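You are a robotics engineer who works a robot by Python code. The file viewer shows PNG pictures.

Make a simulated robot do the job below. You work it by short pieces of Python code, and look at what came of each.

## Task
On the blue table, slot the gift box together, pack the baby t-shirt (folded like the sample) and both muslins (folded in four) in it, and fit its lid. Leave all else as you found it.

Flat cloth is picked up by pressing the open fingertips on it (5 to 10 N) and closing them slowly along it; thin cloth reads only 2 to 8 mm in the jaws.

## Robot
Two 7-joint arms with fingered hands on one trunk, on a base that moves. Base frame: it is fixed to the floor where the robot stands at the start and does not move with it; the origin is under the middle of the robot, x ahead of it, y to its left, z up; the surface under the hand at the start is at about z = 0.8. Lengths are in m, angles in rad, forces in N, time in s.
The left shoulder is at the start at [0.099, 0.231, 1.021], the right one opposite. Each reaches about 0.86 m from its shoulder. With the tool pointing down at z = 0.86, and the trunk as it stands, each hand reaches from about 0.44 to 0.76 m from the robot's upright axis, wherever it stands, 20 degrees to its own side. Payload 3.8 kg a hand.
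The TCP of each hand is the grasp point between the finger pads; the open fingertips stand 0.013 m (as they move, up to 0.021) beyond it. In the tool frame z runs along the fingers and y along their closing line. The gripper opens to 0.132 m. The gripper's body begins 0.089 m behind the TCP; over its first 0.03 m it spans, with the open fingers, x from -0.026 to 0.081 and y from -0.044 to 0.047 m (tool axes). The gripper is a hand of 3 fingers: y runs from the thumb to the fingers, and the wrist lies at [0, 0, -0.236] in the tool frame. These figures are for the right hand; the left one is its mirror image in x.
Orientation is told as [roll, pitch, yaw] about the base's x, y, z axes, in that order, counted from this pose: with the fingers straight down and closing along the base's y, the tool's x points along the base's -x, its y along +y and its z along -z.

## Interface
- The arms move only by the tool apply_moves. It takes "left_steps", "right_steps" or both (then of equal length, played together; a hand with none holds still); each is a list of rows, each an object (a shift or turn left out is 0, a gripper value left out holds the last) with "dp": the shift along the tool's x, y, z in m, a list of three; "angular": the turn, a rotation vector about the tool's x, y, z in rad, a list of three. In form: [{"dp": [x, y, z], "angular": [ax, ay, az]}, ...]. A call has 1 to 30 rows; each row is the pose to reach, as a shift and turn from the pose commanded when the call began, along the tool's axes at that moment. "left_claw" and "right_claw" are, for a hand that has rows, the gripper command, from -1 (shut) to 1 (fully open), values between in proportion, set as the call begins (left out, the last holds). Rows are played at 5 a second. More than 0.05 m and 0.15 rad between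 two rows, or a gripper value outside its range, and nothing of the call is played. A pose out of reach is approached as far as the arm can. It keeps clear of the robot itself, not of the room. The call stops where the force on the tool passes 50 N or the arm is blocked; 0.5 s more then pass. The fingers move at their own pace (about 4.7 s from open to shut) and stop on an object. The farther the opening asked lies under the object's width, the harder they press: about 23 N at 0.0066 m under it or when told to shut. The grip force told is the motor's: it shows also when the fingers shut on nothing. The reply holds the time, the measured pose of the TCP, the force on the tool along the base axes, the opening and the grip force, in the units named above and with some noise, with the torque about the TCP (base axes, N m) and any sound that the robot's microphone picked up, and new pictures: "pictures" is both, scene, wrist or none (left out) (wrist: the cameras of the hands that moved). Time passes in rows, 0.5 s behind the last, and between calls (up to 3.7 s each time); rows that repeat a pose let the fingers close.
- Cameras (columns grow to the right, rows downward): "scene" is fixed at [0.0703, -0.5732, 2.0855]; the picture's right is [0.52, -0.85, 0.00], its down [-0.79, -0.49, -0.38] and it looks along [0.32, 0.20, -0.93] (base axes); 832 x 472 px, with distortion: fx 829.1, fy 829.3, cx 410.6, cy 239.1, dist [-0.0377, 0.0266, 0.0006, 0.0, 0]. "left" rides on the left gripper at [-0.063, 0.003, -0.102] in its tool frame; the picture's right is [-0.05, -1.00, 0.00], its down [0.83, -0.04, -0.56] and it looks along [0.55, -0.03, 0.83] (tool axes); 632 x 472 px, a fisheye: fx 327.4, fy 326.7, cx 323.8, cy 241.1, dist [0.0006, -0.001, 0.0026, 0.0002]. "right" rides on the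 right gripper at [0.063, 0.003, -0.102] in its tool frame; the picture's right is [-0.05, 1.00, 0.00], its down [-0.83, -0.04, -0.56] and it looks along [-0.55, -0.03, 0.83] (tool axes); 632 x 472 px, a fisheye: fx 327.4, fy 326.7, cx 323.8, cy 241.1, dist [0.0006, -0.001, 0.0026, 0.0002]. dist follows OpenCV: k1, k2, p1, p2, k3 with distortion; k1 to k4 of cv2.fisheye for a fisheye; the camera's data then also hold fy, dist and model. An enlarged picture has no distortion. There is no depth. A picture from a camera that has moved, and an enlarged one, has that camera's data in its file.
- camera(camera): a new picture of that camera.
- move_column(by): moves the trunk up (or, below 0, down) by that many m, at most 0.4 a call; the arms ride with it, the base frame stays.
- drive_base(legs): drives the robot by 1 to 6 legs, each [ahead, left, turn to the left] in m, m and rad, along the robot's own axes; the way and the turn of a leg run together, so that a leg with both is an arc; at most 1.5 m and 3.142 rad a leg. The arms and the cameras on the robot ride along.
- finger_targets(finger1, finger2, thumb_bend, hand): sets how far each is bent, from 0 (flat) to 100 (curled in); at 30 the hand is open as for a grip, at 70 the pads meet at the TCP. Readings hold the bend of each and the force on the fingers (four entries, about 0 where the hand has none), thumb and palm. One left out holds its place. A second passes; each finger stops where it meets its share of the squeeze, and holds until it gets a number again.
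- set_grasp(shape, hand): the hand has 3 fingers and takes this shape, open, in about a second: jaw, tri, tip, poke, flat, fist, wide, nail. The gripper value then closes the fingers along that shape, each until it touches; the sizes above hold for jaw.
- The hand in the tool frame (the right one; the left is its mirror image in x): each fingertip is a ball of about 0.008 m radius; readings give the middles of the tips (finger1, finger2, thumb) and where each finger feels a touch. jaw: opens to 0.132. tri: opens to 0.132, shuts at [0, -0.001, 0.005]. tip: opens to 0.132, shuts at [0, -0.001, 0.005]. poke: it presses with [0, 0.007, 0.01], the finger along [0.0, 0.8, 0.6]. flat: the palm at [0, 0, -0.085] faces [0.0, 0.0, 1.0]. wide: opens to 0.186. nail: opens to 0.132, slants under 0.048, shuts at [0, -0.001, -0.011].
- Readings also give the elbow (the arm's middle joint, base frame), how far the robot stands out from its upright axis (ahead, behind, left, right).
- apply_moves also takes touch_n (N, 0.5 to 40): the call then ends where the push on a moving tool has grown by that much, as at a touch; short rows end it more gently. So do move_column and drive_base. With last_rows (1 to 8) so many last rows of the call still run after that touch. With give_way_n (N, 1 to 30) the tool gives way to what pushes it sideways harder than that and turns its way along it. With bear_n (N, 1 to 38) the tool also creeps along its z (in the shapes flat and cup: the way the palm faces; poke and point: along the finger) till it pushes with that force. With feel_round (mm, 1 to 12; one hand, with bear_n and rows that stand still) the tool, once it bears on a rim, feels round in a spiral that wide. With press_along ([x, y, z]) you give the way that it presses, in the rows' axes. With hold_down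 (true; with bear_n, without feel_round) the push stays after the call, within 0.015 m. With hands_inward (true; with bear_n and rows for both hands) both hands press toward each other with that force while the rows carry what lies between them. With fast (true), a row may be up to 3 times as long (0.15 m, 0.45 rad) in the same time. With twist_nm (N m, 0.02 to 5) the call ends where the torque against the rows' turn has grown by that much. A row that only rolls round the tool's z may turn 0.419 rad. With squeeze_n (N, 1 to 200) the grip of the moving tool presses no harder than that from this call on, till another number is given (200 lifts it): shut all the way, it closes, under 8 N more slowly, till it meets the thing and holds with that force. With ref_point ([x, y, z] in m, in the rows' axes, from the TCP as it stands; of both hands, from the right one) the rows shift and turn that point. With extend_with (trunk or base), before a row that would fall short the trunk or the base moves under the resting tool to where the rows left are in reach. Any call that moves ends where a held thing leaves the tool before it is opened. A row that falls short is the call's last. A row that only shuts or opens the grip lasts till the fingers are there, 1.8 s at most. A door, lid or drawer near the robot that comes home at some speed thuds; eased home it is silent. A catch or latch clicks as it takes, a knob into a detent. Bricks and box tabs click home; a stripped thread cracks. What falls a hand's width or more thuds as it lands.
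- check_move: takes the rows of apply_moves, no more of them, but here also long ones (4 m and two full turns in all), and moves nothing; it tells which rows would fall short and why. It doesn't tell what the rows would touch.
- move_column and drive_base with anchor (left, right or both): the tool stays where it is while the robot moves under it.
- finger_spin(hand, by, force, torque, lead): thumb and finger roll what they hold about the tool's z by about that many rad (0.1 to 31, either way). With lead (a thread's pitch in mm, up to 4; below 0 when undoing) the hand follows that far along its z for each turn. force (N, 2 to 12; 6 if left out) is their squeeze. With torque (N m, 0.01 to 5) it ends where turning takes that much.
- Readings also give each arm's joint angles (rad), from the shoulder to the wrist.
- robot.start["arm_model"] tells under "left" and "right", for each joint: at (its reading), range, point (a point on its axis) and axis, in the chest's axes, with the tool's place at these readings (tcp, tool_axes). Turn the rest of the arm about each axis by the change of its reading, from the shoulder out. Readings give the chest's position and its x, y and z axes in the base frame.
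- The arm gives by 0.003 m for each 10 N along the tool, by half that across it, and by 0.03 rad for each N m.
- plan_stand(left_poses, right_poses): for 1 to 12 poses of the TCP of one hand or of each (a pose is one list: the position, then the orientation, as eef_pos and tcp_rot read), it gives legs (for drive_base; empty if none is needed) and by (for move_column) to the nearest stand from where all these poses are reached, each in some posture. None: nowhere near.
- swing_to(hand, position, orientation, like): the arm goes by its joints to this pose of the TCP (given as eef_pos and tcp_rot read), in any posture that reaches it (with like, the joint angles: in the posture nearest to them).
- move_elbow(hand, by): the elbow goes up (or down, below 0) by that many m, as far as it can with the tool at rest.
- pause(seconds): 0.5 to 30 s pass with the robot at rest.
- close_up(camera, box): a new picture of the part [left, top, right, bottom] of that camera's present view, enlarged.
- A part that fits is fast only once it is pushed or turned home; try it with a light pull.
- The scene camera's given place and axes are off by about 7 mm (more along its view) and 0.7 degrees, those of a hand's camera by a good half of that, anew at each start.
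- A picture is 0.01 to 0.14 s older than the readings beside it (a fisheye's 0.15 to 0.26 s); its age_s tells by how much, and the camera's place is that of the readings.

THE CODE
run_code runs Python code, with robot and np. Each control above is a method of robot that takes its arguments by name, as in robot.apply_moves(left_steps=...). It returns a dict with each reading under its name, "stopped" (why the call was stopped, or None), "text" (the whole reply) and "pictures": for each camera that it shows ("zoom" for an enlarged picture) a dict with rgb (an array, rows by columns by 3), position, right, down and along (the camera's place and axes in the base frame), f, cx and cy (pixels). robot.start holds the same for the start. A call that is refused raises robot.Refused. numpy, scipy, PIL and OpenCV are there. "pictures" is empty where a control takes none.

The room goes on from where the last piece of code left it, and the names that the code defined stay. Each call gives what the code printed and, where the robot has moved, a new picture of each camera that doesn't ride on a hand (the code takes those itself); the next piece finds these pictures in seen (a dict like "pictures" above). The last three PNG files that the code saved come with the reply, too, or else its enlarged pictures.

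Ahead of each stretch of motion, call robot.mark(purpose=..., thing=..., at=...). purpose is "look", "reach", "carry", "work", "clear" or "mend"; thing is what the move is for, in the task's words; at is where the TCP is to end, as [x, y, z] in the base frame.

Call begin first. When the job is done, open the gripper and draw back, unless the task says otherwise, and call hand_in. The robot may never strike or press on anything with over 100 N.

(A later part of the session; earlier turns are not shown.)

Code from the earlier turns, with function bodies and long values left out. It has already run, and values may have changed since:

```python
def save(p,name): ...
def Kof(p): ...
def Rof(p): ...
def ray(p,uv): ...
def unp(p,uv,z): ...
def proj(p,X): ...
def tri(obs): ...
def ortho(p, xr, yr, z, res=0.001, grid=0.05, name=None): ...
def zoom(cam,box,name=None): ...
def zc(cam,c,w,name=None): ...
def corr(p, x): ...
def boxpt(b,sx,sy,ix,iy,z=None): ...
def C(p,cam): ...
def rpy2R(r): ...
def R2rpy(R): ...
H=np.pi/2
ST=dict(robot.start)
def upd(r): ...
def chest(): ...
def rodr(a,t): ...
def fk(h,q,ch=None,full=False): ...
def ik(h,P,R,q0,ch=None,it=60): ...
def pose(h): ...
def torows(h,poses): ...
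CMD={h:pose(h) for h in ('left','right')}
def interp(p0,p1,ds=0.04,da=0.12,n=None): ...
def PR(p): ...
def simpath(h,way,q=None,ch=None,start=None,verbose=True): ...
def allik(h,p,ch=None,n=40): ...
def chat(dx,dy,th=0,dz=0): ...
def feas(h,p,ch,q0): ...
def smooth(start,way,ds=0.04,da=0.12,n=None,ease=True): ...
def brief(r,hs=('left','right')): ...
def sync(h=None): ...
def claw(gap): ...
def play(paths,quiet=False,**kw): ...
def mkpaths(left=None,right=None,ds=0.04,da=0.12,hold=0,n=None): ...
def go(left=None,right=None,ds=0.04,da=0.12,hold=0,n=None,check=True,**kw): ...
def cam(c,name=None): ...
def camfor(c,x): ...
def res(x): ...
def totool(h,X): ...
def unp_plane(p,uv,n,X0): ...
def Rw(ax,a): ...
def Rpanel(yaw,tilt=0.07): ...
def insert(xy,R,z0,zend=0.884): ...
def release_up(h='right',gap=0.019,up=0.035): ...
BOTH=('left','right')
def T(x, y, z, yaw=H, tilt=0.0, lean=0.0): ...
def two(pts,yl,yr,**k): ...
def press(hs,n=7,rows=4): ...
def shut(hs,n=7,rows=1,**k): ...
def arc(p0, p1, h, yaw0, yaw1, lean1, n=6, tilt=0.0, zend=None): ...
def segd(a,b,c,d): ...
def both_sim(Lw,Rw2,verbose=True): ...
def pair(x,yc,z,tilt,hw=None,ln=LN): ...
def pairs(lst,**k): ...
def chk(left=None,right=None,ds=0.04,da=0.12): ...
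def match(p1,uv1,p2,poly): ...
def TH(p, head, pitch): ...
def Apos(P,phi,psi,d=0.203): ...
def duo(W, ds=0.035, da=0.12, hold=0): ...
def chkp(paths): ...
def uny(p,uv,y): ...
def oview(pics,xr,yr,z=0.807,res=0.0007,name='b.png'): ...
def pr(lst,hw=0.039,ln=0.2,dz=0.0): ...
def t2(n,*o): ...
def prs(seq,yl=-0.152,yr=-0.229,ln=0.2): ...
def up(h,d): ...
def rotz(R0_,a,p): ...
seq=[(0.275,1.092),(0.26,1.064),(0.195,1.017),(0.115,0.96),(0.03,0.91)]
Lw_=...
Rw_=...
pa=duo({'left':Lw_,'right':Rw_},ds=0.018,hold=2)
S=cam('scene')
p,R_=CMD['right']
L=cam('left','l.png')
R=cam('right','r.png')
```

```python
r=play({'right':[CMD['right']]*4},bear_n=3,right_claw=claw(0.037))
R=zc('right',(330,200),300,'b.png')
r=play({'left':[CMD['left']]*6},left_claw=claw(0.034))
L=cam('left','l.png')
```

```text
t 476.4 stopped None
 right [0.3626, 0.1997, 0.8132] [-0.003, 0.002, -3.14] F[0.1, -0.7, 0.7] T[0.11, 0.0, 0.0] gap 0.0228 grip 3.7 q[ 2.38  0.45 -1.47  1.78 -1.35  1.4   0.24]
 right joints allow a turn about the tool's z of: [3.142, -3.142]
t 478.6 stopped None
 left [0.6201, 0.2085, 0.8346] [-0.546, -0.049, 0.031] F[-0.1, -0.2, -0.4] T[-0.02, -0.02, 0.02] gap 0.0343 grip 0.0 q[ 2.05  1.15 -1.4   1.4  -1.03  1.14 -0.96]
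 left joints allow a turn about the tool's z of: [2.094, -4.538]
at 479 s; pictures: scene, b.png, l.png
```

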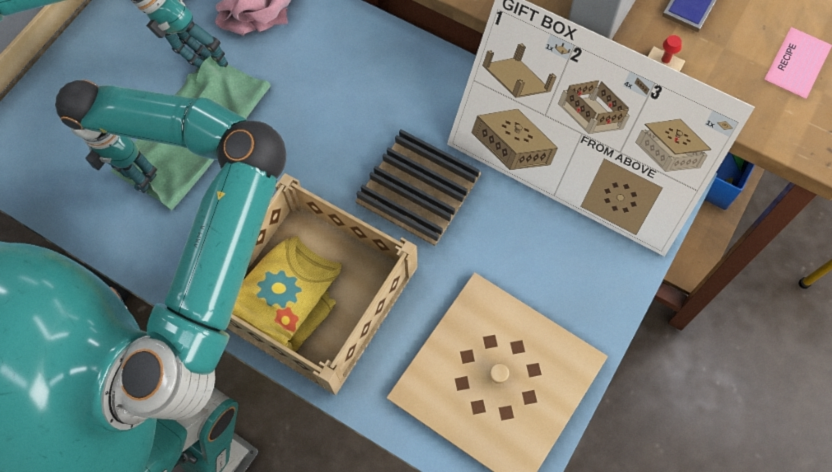

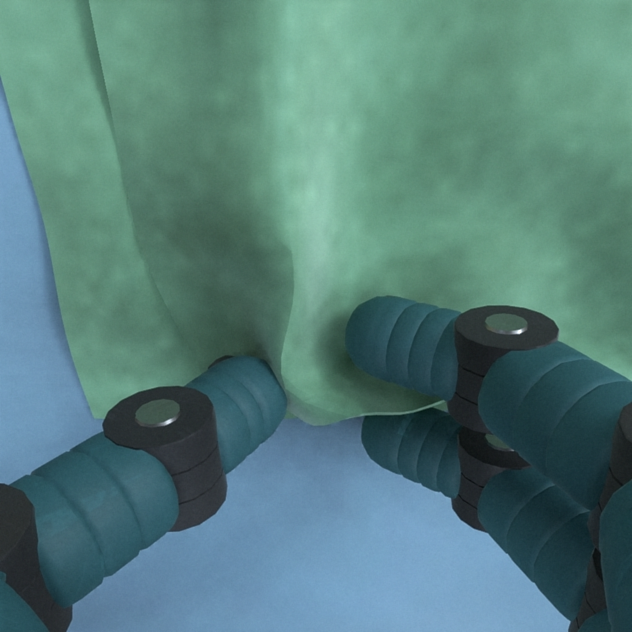

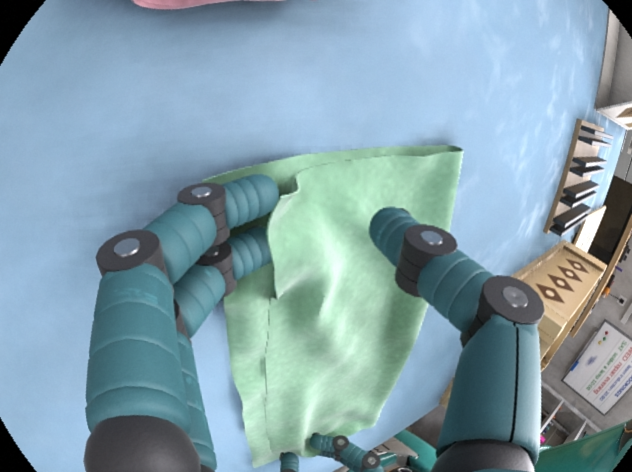

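```python
robot.mark(purpose='reach',thing='green muslin (middle of the strip)',at=[0.49,0.215,0.82])
sync()
Lw_=[T(0.620,0.228,0.845,0,0.05,-0.55),T(0.615,0.245,0.875,0.1,0.05,-0.5),T(0.55,0.25,0.91,0.9,0.03,-0.3),T(0.492,0.23,0.89,H,0.0,-0.16)]
Rw_=[T(0.358,0.1997,0.822,np.pi,0,0),T(0.345,0.195,0.855,3.1,0,0),T(0.41,0.15,0.905,2.4,0.0,0.1),T(0.492,0.125,0.89,H,0.0,0.14)]
both_sim(Lw_,Rw_)
pa=duo({'left':Lw_,'right':Rw_},ds=0.02,hold=2); print(chkp(pa)); r=play(pa)
L=cam('left','l.png'); R=cam('right','r.png'); S=cam('scene')
oview([C(S,'scene'),C(L,'left'),C(R,'right')],(0.29,0.68),(0.02,0.28),z=0.807)
```

```text
L [0.62  0.228 0.845] [ 1.38  1.18 -1.  ] 0.000 R [0.358 0.2   0.822] [1.78 1.41 0.25] 0.000 gap 0.261
L [0.615 0.245 0.875] [ 1.38  1.26 -0.88] 0.000 R [0.345 0.195 0.855] [1.81 1.45 0.32] 0.000 gap 0.273
L [0.55 0.25 0.91] [1.65 1.37 0.16] 0.000 R [0.41  0.15  0.905] [1.79 1.44 0.78] 0.000 gap 0.196
L [0.492 0.23  0.89 ] [1.87 1.38 1.06] 0.000 R [0.492 0.125 0.89 ] [1.6  1.39 1.33] 0.000 gap 0.135
every row is in reach
19
t 482.5 stopped None
 left [0.4924, 0.2309, 0.8902] [0.005, 0.161, 1.569] F[-0.2, 0.0, -0.2] T[-0.01, -0.02, 0.01] gap 0.0343 grip 0.1 q[ 2.48  1.28 -1.68  1.87 -1.1   1.34  1.03]
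 right [0.4918, 0.125, 0.8884] [0.0, -0.138, 1.569] F[-0.2, -0.7, 0.6] T[0.08, -0.04, 0.0] gap 0.0376 grip 0.0 q[ 2.44  0.77 -1.53  1.6  -1.17  1.37  1.33]
 left joints allow a turn about the tool's z of: [4.014, -2.094]
 right joints allow a turn about the tool's z of: [2.094, -4.363]
at 483 s; pictures: scene, l.png, r.png, b.png
```

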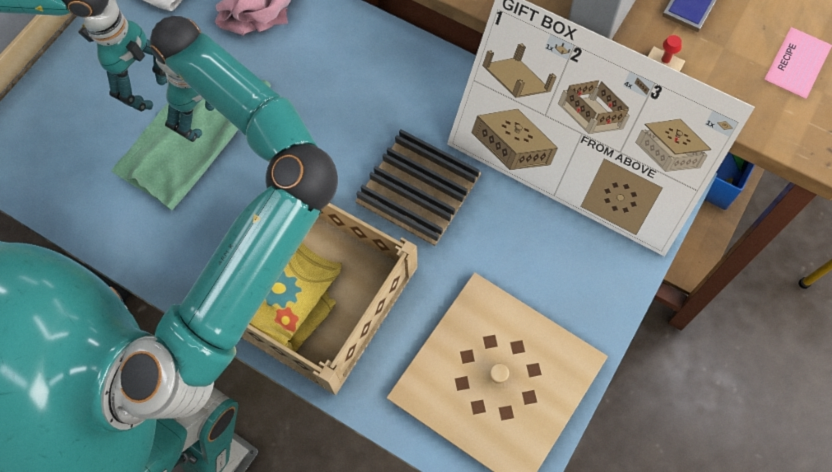

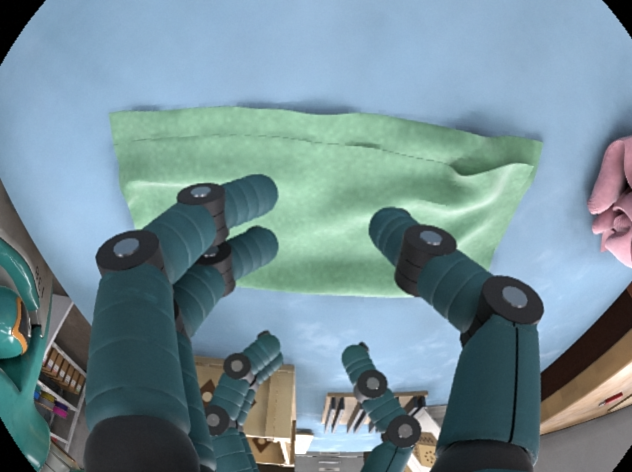

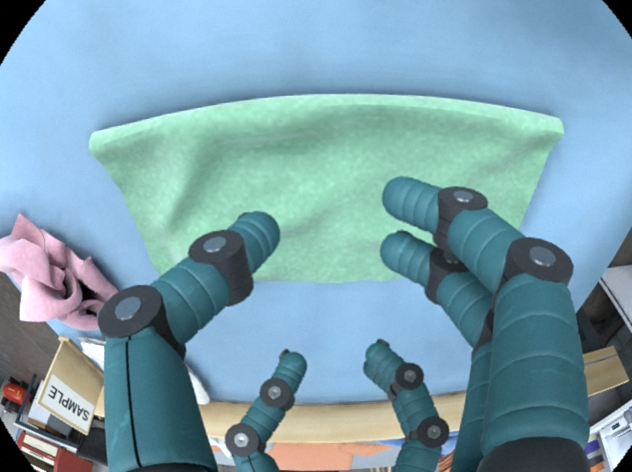

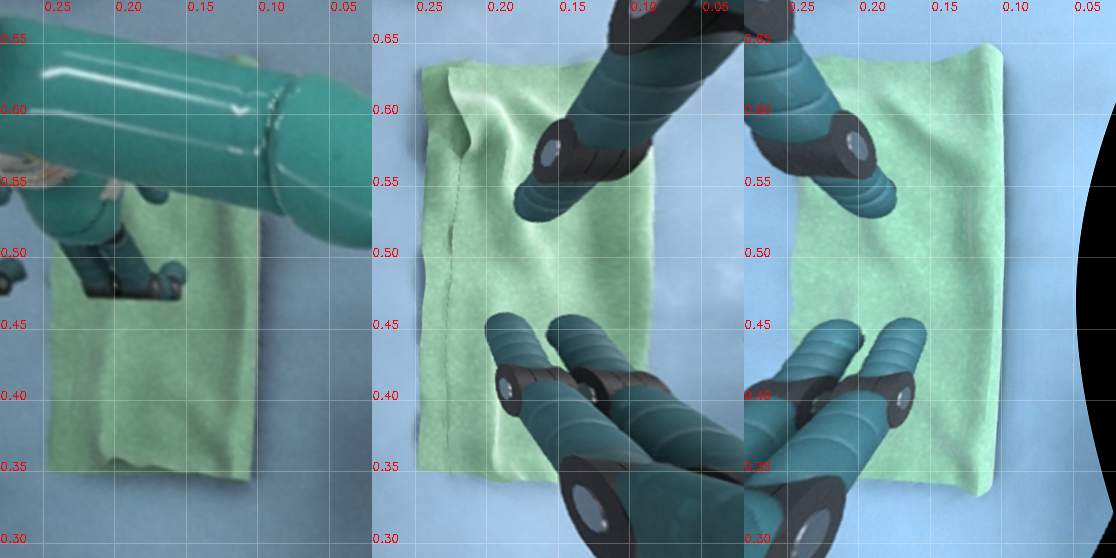

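```python
sync()
pa=duo({'left':[T(0.4915,0.2285,0.821,H+0.15,0.0,-0.12)],'right':[T(0.4915,0.119,0.821,H,0.0,0.12)]},ds=0.018); chkp(pa); r=play(pa,quiet=True,left_claw=claw(0.032),right_claw=claw(0.032))
sync(); r=press(BOTH,n=7,rows=3)
L0=zc('left',(330,210),260,'a.png')
robot.mark(purpose='work',thing='green muslin (pinch the middle)',at=[0.4915,0.2285,0.816])
r=shut(BOTH,n=7,rows=4)
L=zc('left',(330,210),260,'b.png'); R=zc('right',(330,210),260,'c.png')
```

```text
t 485.9 stopped None
 left [0.4909, 0.2276, 0.8171] [0.017, 0.117, 1.719] F[-0.8, 1.9, 9.3] T[0.11, 0.12, 0.0] gap 0.0304 grip 0.1 q[ 2.4   1.22 -1.78  1.92 -1.23  1.2   1.24]
 right [0.4909, 0.1208, 0.8154] [0.0, -0.119, 1.569] F[-0.1, -1.5, 6.6] T[0.03, 0.12, 0.01] gap 0.0330 grip 0.1 q[ 2.36  0.74 -1.61  1.65 -1.26  1.25  1.36]
 left joints allow a turn about the tool's z of: [4.189, -2.094]
 right joints allow a turn about the tool's z of: [2.269, -4.363]
t 489.1 stopped None
 left [0.4914, 0.2251, 0.816] [0.014, 0.124, 1.716] F[-0.1, -3.3, 6.4] T[0.02, -0.08, -0.02] gap 0.0000 grip 23.5 q[ 2.4   1.22 -1.78  1.92 -1.23  1.19  1.24]
 right [0.4914, 0.1223, 0.816] [-0.003, -0.125, 1.571] F[-0.6, 1.9, 7.1] T[0.16, -0.03, 0.02] gap 0.0000 grip 22.9 q[ 2.36  0.74 -1.61  1.66 -1.27  1.24  1.36]
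 left joints allow a turn about the tool's z of: [4.189, -2.094]
 right joints allow a turn about the tool's z of: [2.269, -4.363]
at 489 s; pictures: scene, a.png, b.png, c.png
```

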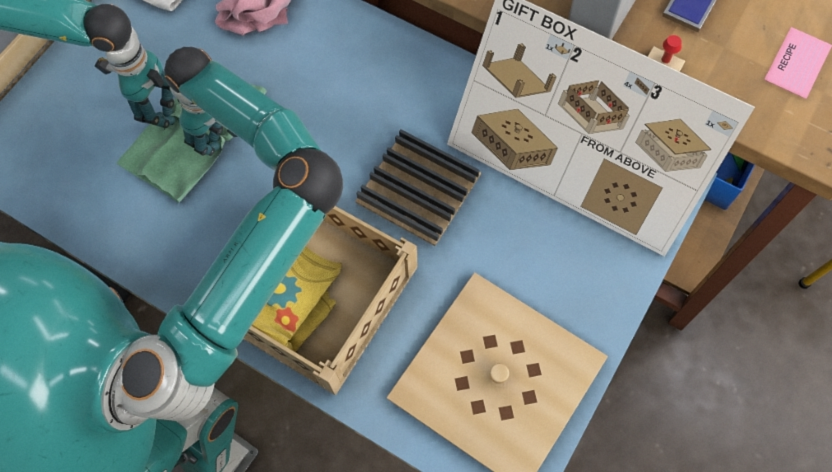

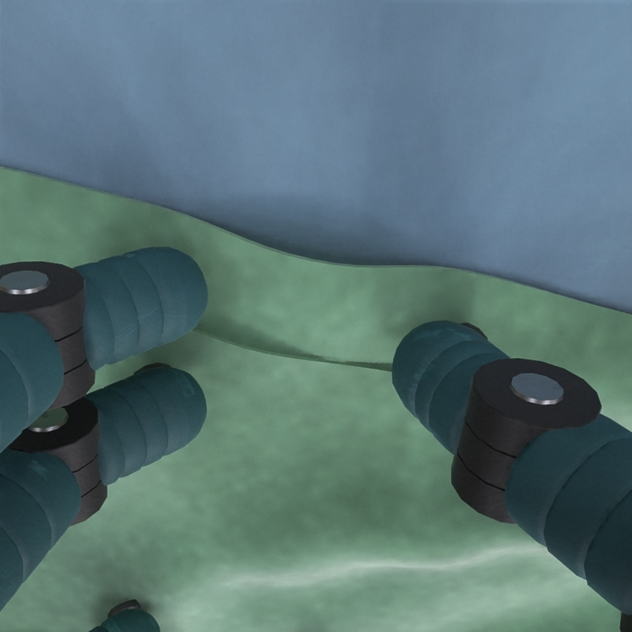

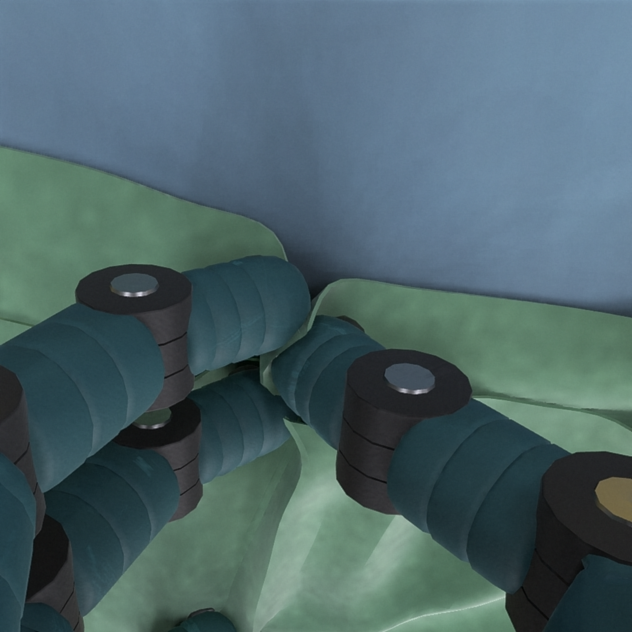

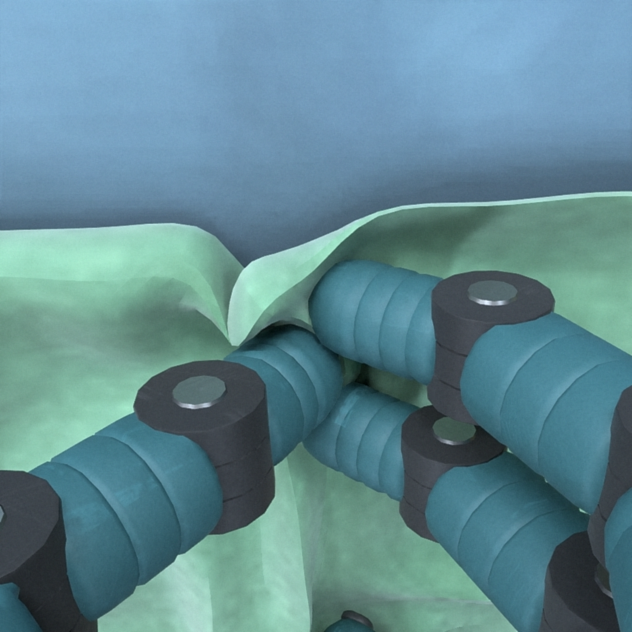

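```python
robot.mark(purpose='carry',thing='green muslin',at=[0.39,-0.19,0.88])
for h in BOTH: CMD[h]=(CMD[h][0]-np.array([0,0,0.002]),CMD[h][1])
Lw_=[T(0.4915,0.2235,0.85,H+0.1,0,-0.13),T(0.4915,0.223,0.93,H+0.03,0,-0.14),T(0.485,0.20,1.01,H,0.03,-0.15)]
Rw_=[T(0.4915,0.1245,0.85,H,0,0.13),T(0.4915,0.1245,0.93,H,0,0.14),T(0.485,0.1015,1.01,H,0.03,0.15)]
pa=duo({'left':Lw_,'right':Rw_},ds=0.02,hold=3); chkp(pa); r=play(pa)
L=zc('left',(320,190),260,'a.png'); R=zc('right',(320,190),260,'b.png'); Sg=zc('scene',(160,110),220,'c.png')
```

```text
t 491.8 stopped None
 left [0.4858, 0.201, 1.008] [-0.028, 0.147, 1.576] F[-0.3, -0.4, -0.6] T[-0.02, -0.03, 0.0] gap 0.0000 grip 10.6 q[ 2.67  1.19 -1.59  1.7  -0.98  1.56  1.08]
 right [0.4858, 0.1017, 1.0083] [-0.026, -0.145, 1.574] F[-0.1, -0.5, 0.4] T[0.12, -0.02, -0.01] gap 0.0000 grip 22.7 q[ 2.62  0.84 -1.45  1.5  -1.03  1.57  1.26]
 left joints allow a turn about the tool's z of: [4.189, -1.92]
 right joints allow a turn about the tool's z of: [1.92, -4.363]
at 494 s; pictures: scene, a.png, b.png, c.png
```

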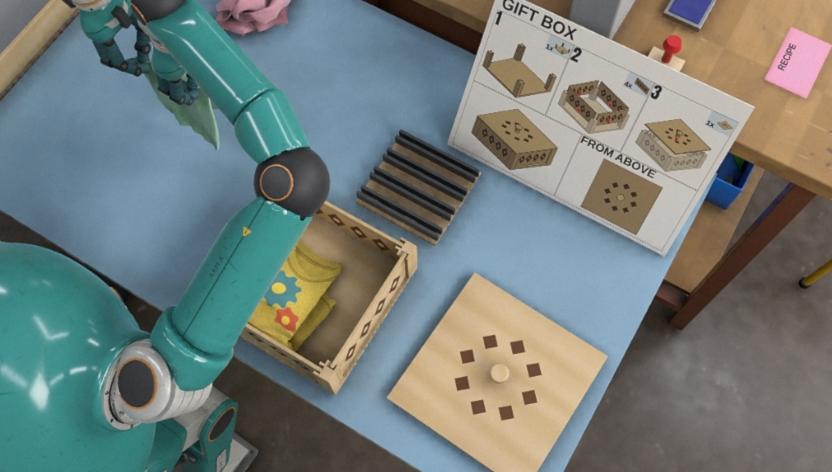

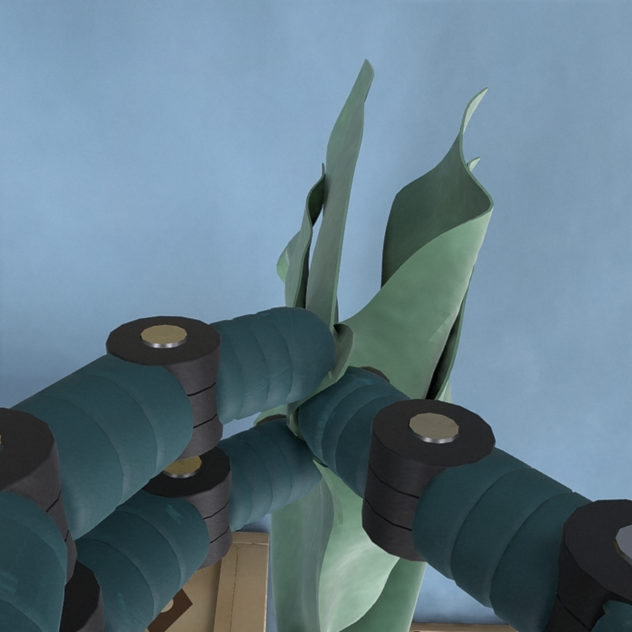

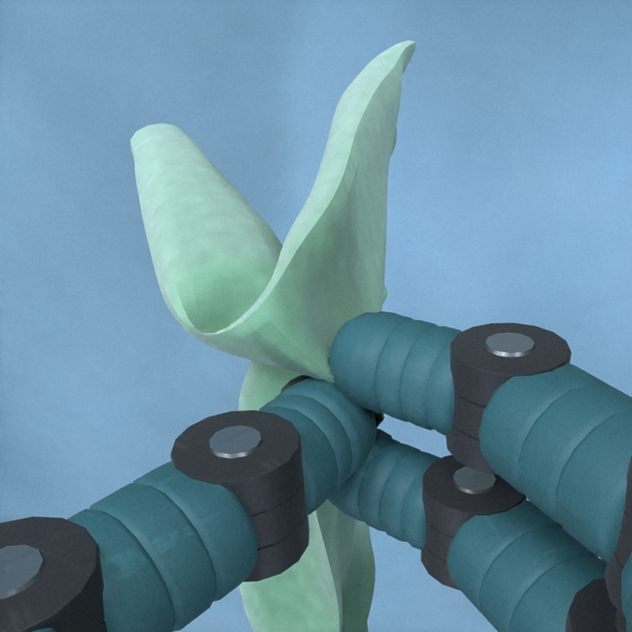

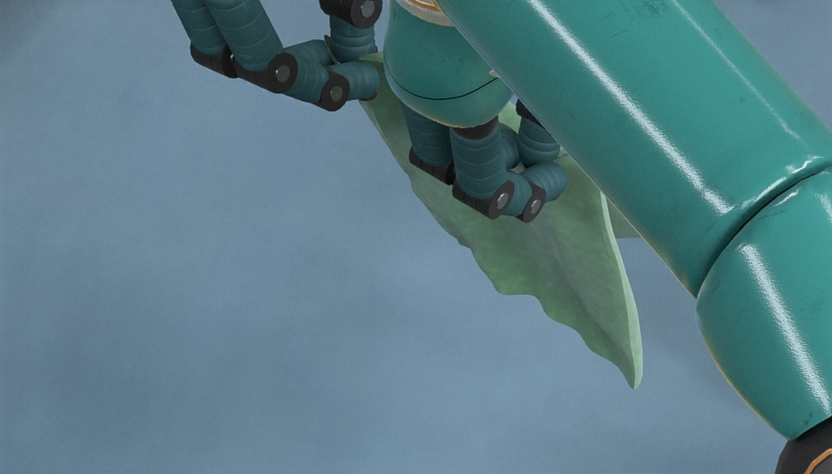

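```python
sync(); print(ST['trunk travel left (down, up)'], robot.start['arm_model']['right']['range'])
def prr(lst,hw=0.0495):
    o=[(T(x,yc+hw,z,H,t,-ll),T(x,yc-hw,z,H,t,lr)) for x,yc,z,t,ll,lr in lst]; return [a for a,b in o],[b for a,b in o]
yc=-0.195
base=[(0.45,0.02,1.06,0.1,0.15,0.15),(0.405,-0.14,1.065,0.1,0.15,0.15),(0.41,yc,1.02,0.1,0.15,0.15),(0.428,yc,0.975,0.1,0.13,0.17),(0.42,yc,0.952,0.1,0.12,0.2),(0.37,yc,0.915,0.1,0.1,0.25)]
for xe,te,lr in ((0.30,0.3,0.3),(0.30,0.2,0.3),(0.30,0.1,0.3),(0.30,0.0,0.25)):
    Lw_,Rw_=prr(base+[(0.33,yc,0.89,te,0.08,lr),(xe,yc,0.875,te,0.05,lr)])
    try: print(xe,te,chkp(duo({'left':Lw_,'right':Rw_},ds=0.03)))
    except Exception as e: print(xe,te,str(e)[:260])
both_sim(Lw_,Rw_)
```

```text
[-0.304, 0.177] [[-1.15192, 2.96706], [-0.40143, 2.56563], [-2.56563, 2.56563], [0.03491, 2.51327], [-2.86234, 2.86234], [-2.00713, 2.00713], [-3.00197, 3.00197]]
0.3 0.3 right hand would fall short: row 20, 21 (row 20: joint 4 at its end (1 is at the shoulder); short by 0.004 m and 0.017 rad; the last pose is in reach with the trunk moved by -0.05 m; with extend_with the robot looks for a place from which the rows are in reach
0.3 0.2 right hand would fall short: row 20 (row 20: joint 4 at its end (1 is at the shoulder); short by 0.01 m and 0.0 rad; another posture of the arm reaches the last pose; with extend_with the robot looks for a place from which the rows are in reach)
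left fingertip
0.3 0.1 20
0.3 0.0 20
L [0.45 0.07 1.06] [1.57 1.6  1.35] 0.000 R [ 0.45 -0.03  1.06] [1.78 1.69 1.22] 0.000 gap 0.129
L [ 0.405 -0.09   1.065] [1.19 1.63 1.48] 0.000 R [ 0.405 -0.189  1.065] [1.91 1.85 0.95] 0.000 gap 0.129
L [ 0.41  -0.145  1.02 ] [1.03 1.56 1.46] 0.000 R [ 0.41  -0.245  1.02 ] [1.95 1.81 0.77] 0.000 gap 0.129
L [ 0.428 -0.145  0.975] [1.06 1.49 1.44] 0.000 R [ 0.428 -0.245  0.975] [1.99 1.66 0.72] 0.000 gap 0.129
L [ 0.42  -0.145  0.952] [1.13 1.44 1.48] 0.000 R [ 0.42  -0.245  0.952] [2.05 1.6  0.71] 0.000 gap 0.131
L [ 0.37  -0.145  0.915] [1.34 1.36 1.67] 0.000 R [ 0.37  -0.244  0.915] [2.25 1.53 0.71] 0.000 gap 0.134
L [ 0.33  -0.145  0.89 ] [1.39 1.33 1.71] 0.000 R [ 0.33  -0.245  0.89 ] [2.33 1.57 0.7 ] 0.000 gap 0.132
L [ 0.3   -0.145  0.875] [1.44 1.31 1.79] 0.000 R [ 0.3   -0.244  0.875] [2.43 1.58 0.7 ] 0.000 gap 0.129
every row is in reach
at 494 s; pictures: scene
```

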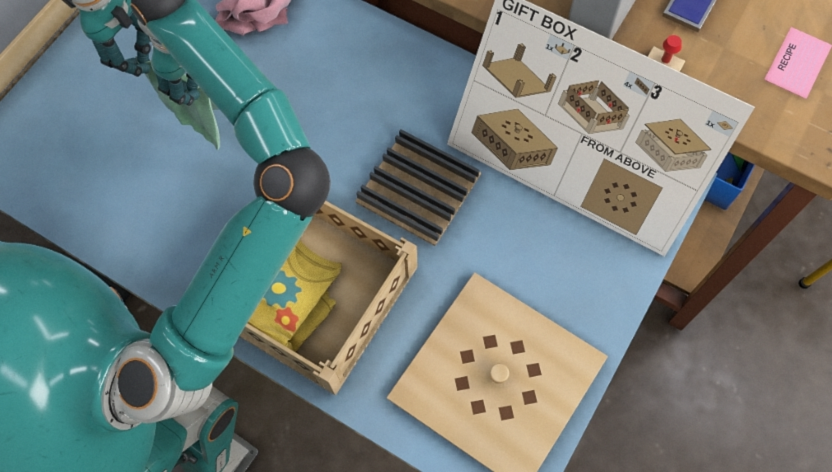

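```python
Lw_,Rw_=prr(base[:4])
pa=duo({'left':Lw_,'right':Rw_},ds=0.03,hold=3); chkp(pa); r=play(pa)
L=zc('left',(320,170),300,'a.png'); R=zc('right',(320,170),300,'b.png')
```

```text
t 497.7 stopped None
 left [0.428, -0.1452, 0.9738] [-0.099, 0.131, 1.571] F[-0.4, -0.5, -0.4] T[0.01, -0.06, 0.01] gap 0.0000 grip 10.0 q[ 2.7   0.2  -1.44  1.06 -1.12  1.5   1.45]
 right [0.4277, -0.2452, 0.9756] [-0.1, -0.161, 1.566] F[0.0, -0.3, 0.2] T[0.08, -0.01, 0.01] gap 0.0000 grip 23.1 q[ 2.43  1.87 -1.39  1.99 -1.08  1.68  0.74]
 left joints allow a turn about the tool's z of: [4.363, -1.745]
 right joints allow a turn about the tool's z of: [2.269, -3.665]
at 498 s; pictures: scene, a.png, b.png
```

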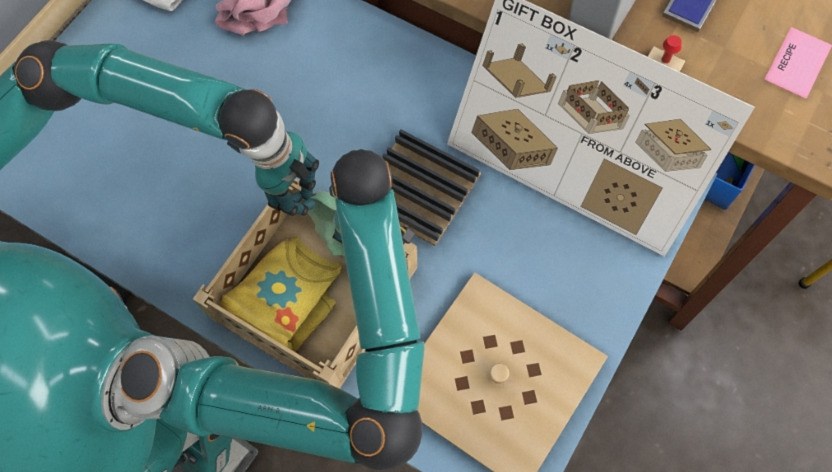

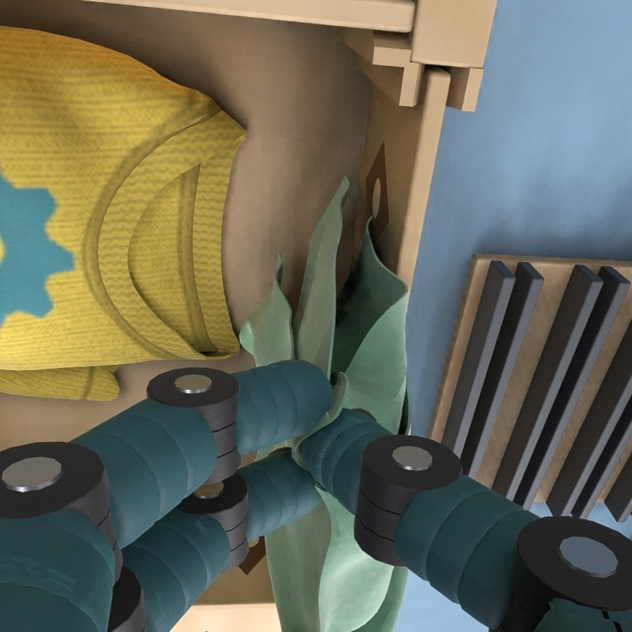

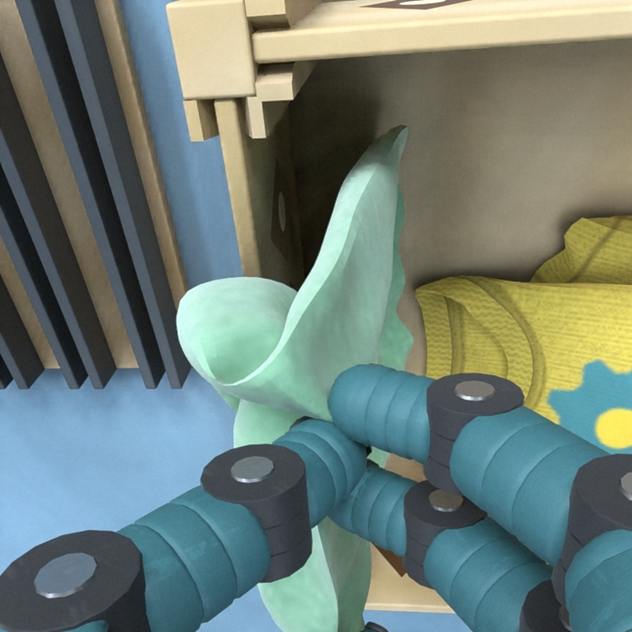

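```python
R=zc('right',(300,170),130,'b.png'); L=zc('left',(340,300),150,'a.png'); Sg=zc('scene',(360,235),150,'c.png')
```

```text
at 498 s; pictures: b.png, a.png, c.png
```

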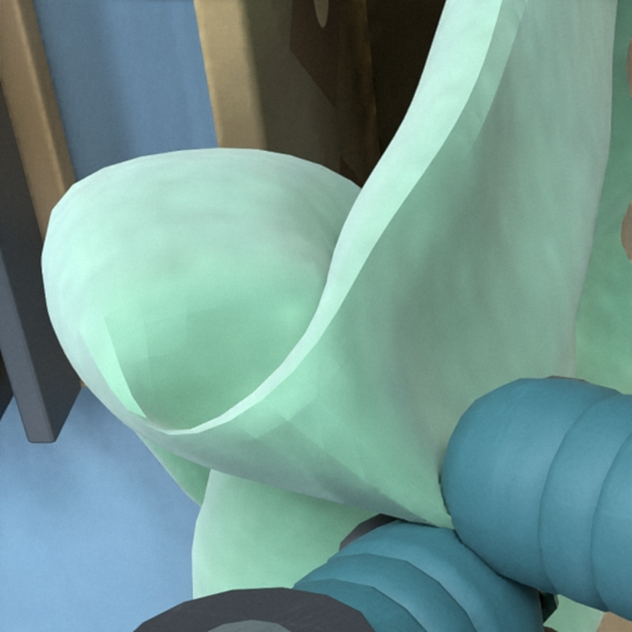

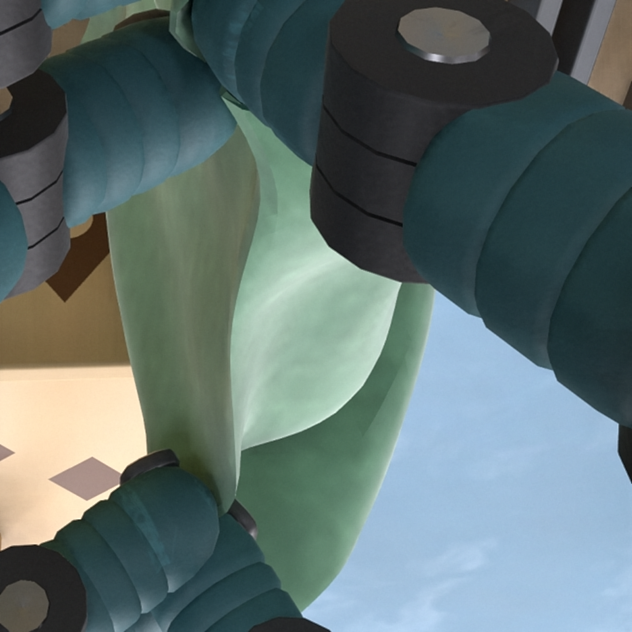

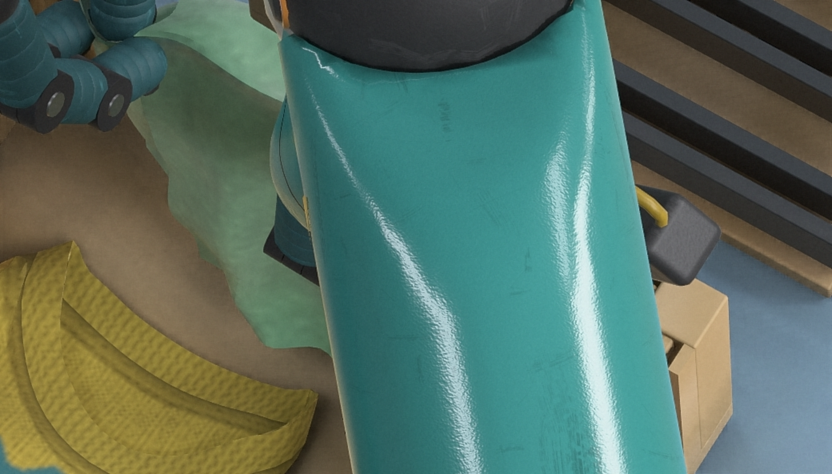

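```python
Lw_,Rw_=prr([(0.405,yc,0.975,0.05,0.13,0.17)])
pa=duo({'left':Lw_,'right':Rw_},ds=0.012,hold=3); r=play(pa)
L=zc('left',(320,170),300,'a.png'); R=zc('right',(320,170),300,'b.png')
```

```text
t 499.5 stopped None
 left [0.4051, -0.1448, 0.9751] [-0.047, 0.129, 1.571] F[-0.2, -0.6, -0.7] T[0.01, -0.02, 0.01] gap 0.0000 grip 10.4 q[ 2.7   0.21 -1.41  1.1  -1.08  1.52  1.48]
 right [0.4041, -0.2448, 0.976] [-0.049, -0.166, 1.565] F[0.0, 0.0, 0.5] T[0.05, -0.02, 0.0] gap 0.0000 grip 23.3 q[ 2.43  1.9  -1.38  2.03 -1.03  1.72  0.75]
 left joints allow a turn about the tool's z of: [4.538, -1.571]
 right joints allow a turn about the tool's z of: [2.269, -3.665]
at 500 s; pictures: scene, a.png, b.png
```

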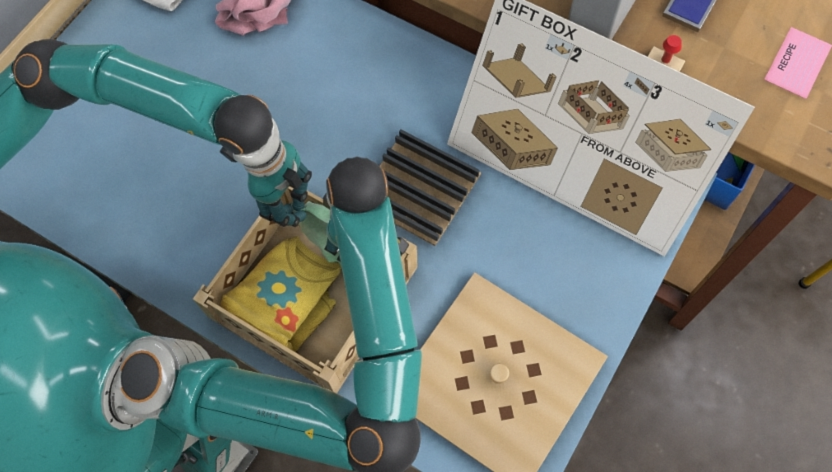

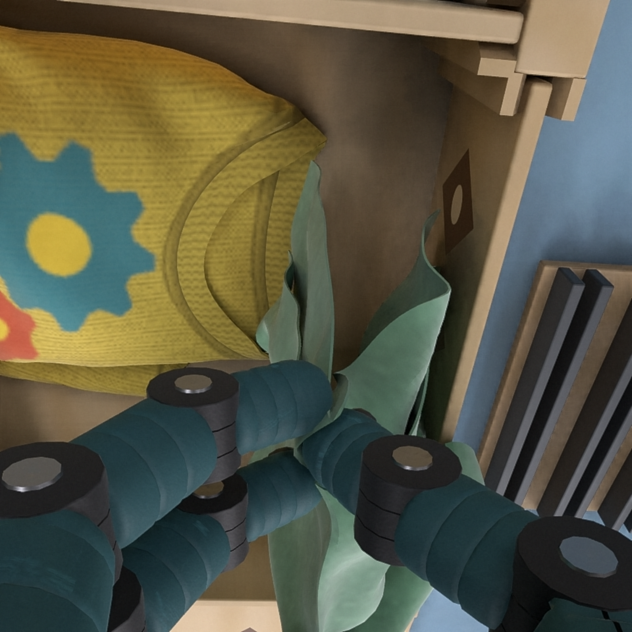

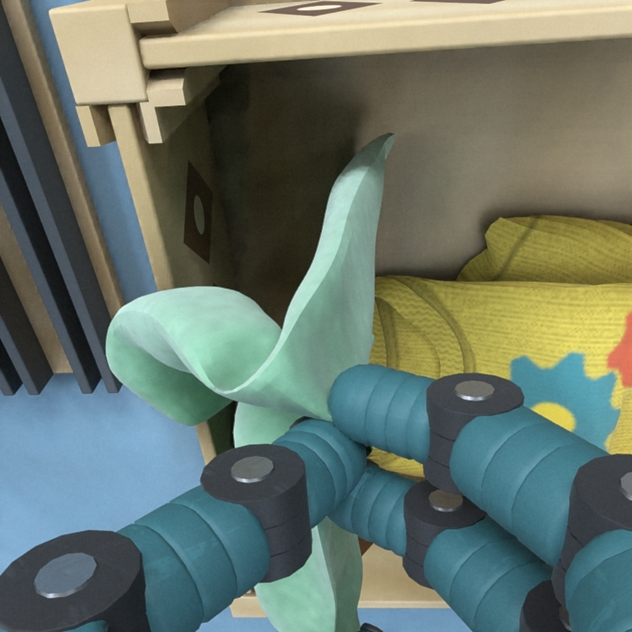

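```python
robot.mark(purpose='mend',thing='green muslin (free its corner from the rim)',at=[0.37,-0.195,1.0])
Lw_,Rw_=prr([(0.385,yc,1.0,0.0,0.13,0.17),(0.36,yc,1.01,-0.05,0.13,0.17)])
pa=duo({'left':Lw_,'right':Rw_},ds=0.014,hold=3); r=play(pa)
L=zc('left',(320,170),300,'a.png'); R=zc('right',(320,170),300,'b.png')
```

```text
t 502.0 stopped None
 left [0.3594, -0.1445, 1.0095] [0.052, 0.132, 1.567] F[-0.2, -0.7, -0.5] T[0.01, -0.02, 0.01] gap 0.0000 grip 10.7 q[ 2.74  0.22 -1.33  1.1  -0.98  1.59  1.52]
 right [0.3599, -0.2446, 1.0109] [0.054, -0.164, 1.569] F[0.1, 0.0, 0.3] T[0.04, -0.01, -0.01] gap 0.0000 grip 23.1 q[ 2.48  1.9  -1.3   2.01 -0.89  1.9   0.82]
 left joints allow a turn about the tool's z of: [4.538, -1.571]
 right joints allow a turn about the tool's z of: [2.094, -3.665]
at 503 s; pictures: scene, a.png, b.png
```

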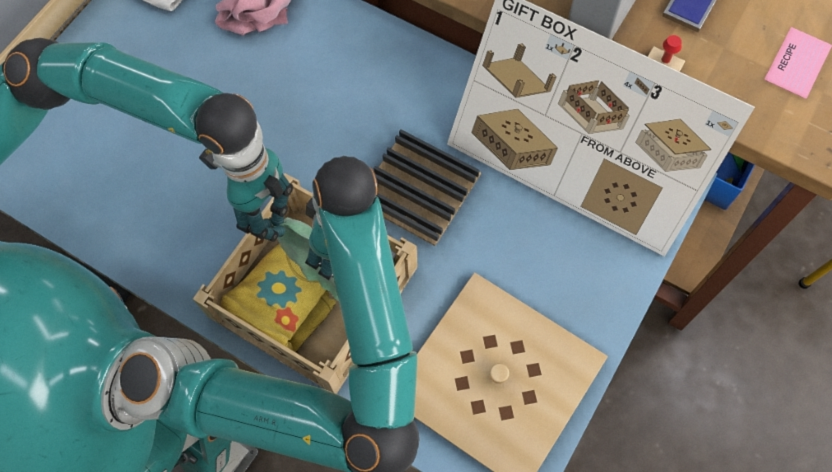

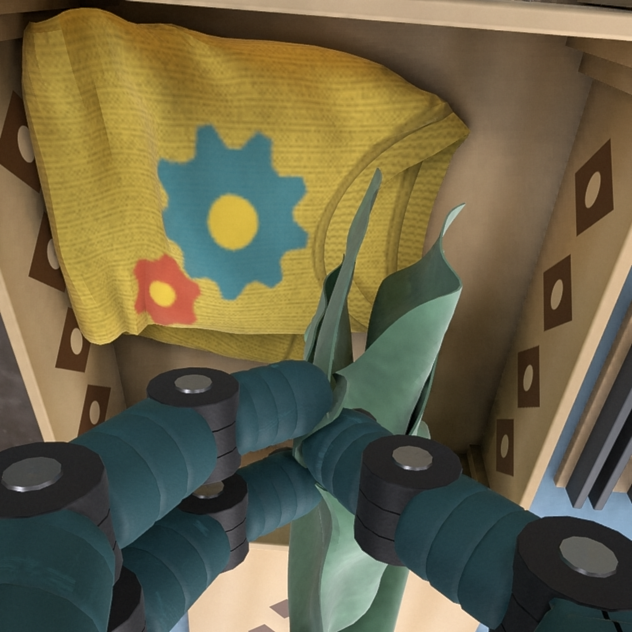

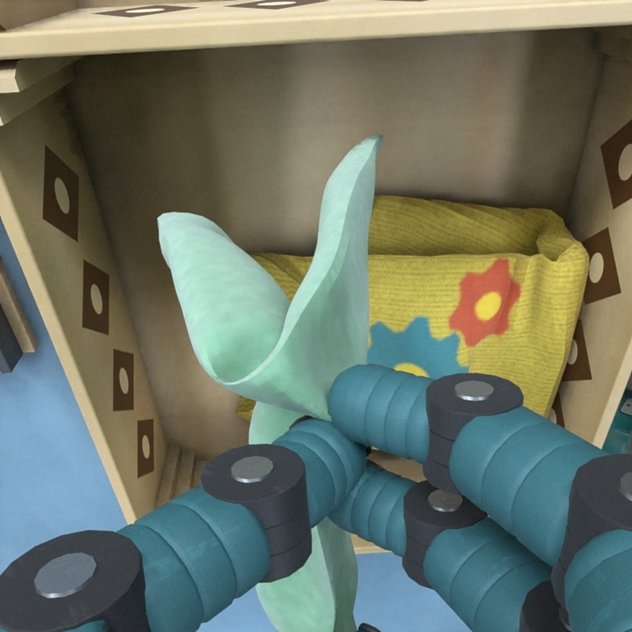

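```python
robot.mark(purpose='carry',thing='green muslin',at=[0.29,-0.195,0.872])
Lw_,Rw_=prr([(0.395,yc,0.98,0.02,0.13,0.17),(0.413,yc,0.957,0.05,0.13,0.17),(0.40,yc,0.942,0.07,0.12,0.2),(0.36,yc,0.915,0.08,0.1,0.24),(0.322,yc,0.892,0.08,0.08,0.27)])
pa=duo({'left':Lw_,'right':Rw_},ds=0.016,hold=2); chkp(pa); r=play(pa)
L=cam('left','l.png'); R=cam('right','r.png'); Sg=zc('scene',(310,270),260,'c.png')
```

```text
t 506.3 stopped None
 left [0.3217, -0.1451, 0.892] [-0.077, 0.078, 1.572] F[-0.3, -0.3, -0.3] T[0.02, -0.05, 0.01] gap 0.0000 grip 10.2 q[ 2.7   0.18 -1.48  1.45 -1.14  1.33  1.8 ]
 right [0.3218, -0.2446, 0.8928] [-0.078, -0.265, 1.572] F[-0.1, -0.3, 0.3] T[0.04, -0.04, -0.01] gap 0.0000 grip 23.3 q[ 2.44  2.27 -1.58  2.4  -1.06  1.49  0.67]
 left joints allow a turn about the tool's z of: [4.887, -1.396]
 right joints allow a turn about the tool's z of: [2.443, -3.665]
at 506 s; pictures: scene, l.png, r.png, c.png
```

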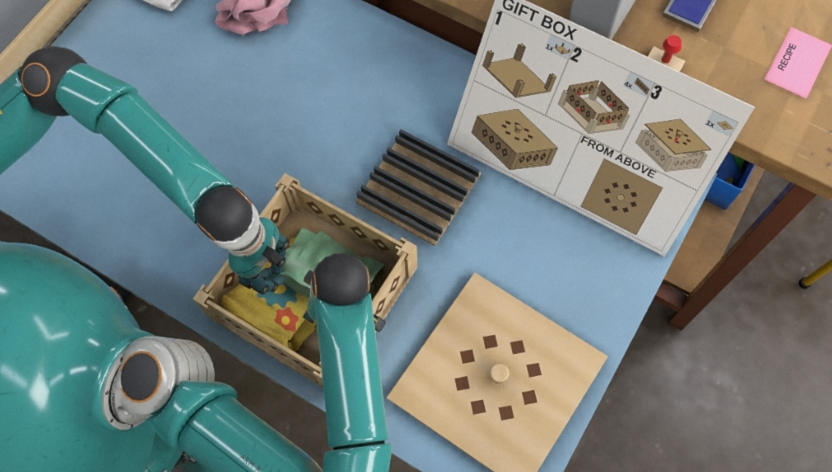

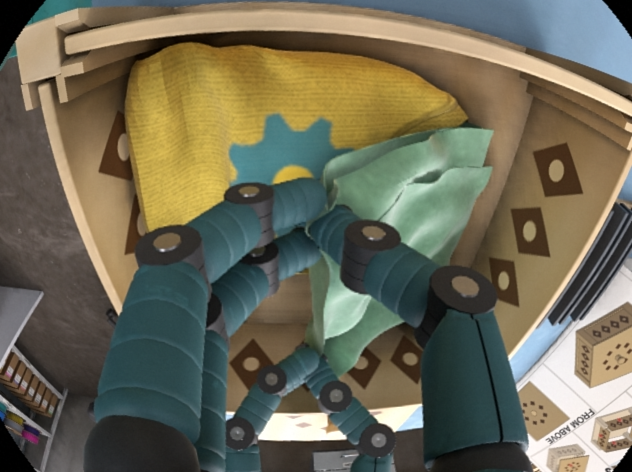

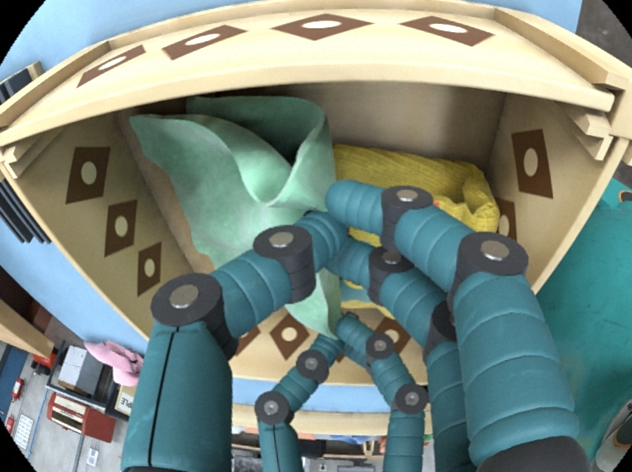

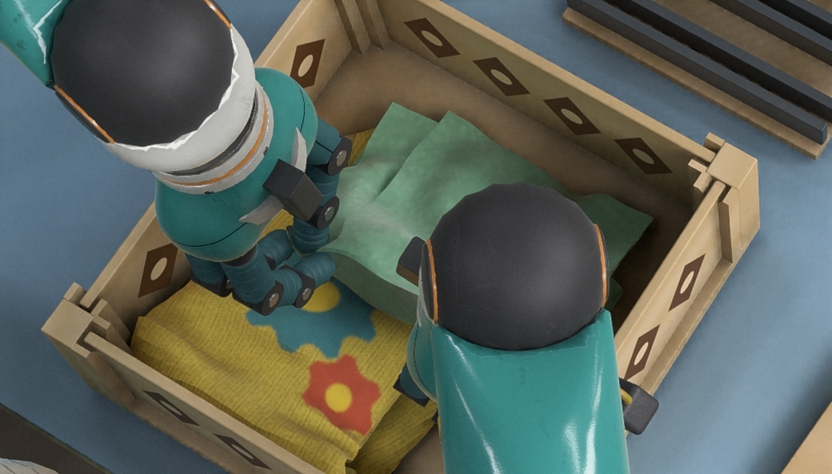

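```python
pa=duo({'left':[T(0.30,-0.145,0.88,H,0.1,-0.07),T(0.287,-0.145,0.874,H,0.12,-0.06)],'right':[T(0.30,-0.244,0.874,H,0.04,0.27),T(0.286,-0.244,0.863,H,0.0,0.27)]},ds=0.01,hold=1); chkp(pa); r=play(pa)
L=cam('left','l.png'); R=cam('right','r.png')
```

```text
t 507.8 stopped None
 left [0.2867, -0.1442, 0.8736] [-0.117, 0.066, 1.567] F[-0.1, -1.2, -0.4] T[0.02, -0.01, 0.01] gap 0.0000 grip 10.1 q[ 2.7   0.13 -1.46  1.55 -1.22  1.32  1.95]
 right [0.2858, -0.2448, 0.8639] [-0.002, -0.27, 1.569] F[0.2, 0.6, 0.6] T[0.03, -0.02, -0.01] gap 0.0000 grip 23.5 q[ 2.39  2.35 -1.62  2.48 -1.07  1.48  0.64]
 left joints allow a turn about the tool's z of: [4.887, -1.222]
 right joints allow a turn about the tool's z of: [2.443, -3.665]
at 508 s; pictures: scene, l.png, r.png
```

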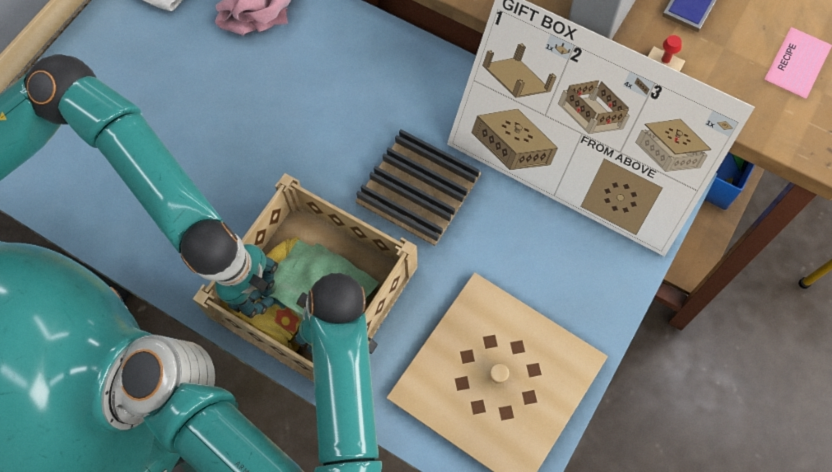

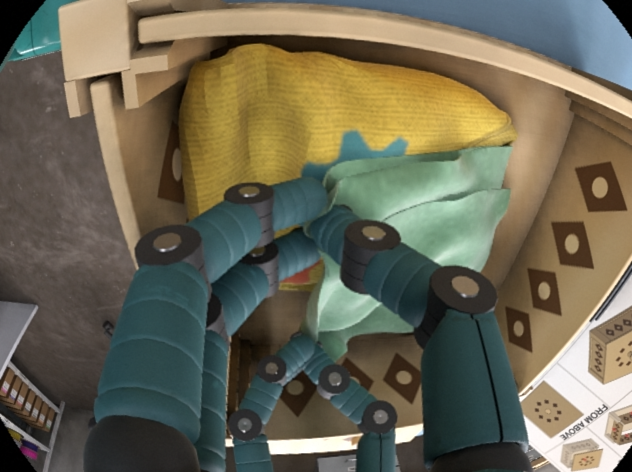

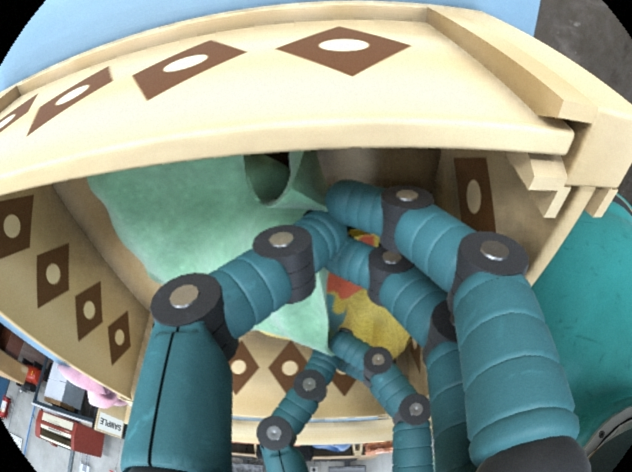

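```python
robot.mark(purpose='clear',thing='green muslin',at=[0.33,-0.19,0.97])
r=play({h:[up(h,(0.0008*i,0,0.0016*i)) for i in range(1,6)] for h in BOTH},left_claw=claw(0.024),right_claw=claw(0.024))
pa=duo({'left':[up('left',(0.002,0,0.035)),T(0.34,-0.10,0.975,H,0.0,-0.15)],'right':[up('right',(0.002,0,0.035)),T(0.335,-0.225,0.975,H,-0.05,0.15)]},ds=0.022,hold=2); chkp(pa); r=play(pa)
L=cam('left','l.png'); R=cam('right','r.png'); Sg=zc('scene',(310,270),260,'c.png')
```

```text
t 509.2 stopped None
 left [0.2903, -0.1442, 0.8824] [-0.117, 0.066, 1.567] F[-0.4, -0.1, -0.6] T[0.0, -0.07, 0.01] gap 0.0248 grip 0.0 q[ 2.7   0.14 -1.45  1.54 -1.21  1.34  1.93]
 right [0.2895, -0.245, 0.8718] [-0.002, -0.27, 1.569] F[-0.4, -0.5, 0.2] T[0.05, -0.07, -0.01] gap 0.0248 grip 0.1 q[ 2.4   2.33 -1.6   2.46 -1.05  1.5   0.64]
 left joints allow a turn about the tool's z of: [4.887, -1.222]
 right joints allow a turn about the tool's z of: [2.443, -3.665]
t 511.3 stopped None
 left [0.34, -0.0992, 0.9748] [0.001, 0.15, 1.571] F[-0.4, -0.1, -0.4] T[-0.02, -0.05, 0.02] gap 0.0248 grip 0.1 q[ 2.62  0.38 -1.26  1.51 -1.13  1.51  1.75]
 right [0.3343, -0.2249, 0.9759] [0.049, -0.145, 1.567] F[-0.2, -0.7, 0.4] T[0.08, -0.04, -0.01] gap 0.0248 grip 0.0 q[ 2.48  1.96 -1.34  2.2  -0.89  1.8   0.9 ]
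 left joints allow a turn about the tool's z of: [4.712, -1.396]
 right joints allow a turn about the tool's z of: [2.094, -3.84]
at 511 s; pictures: scene, l.png, r.png, c.png
```

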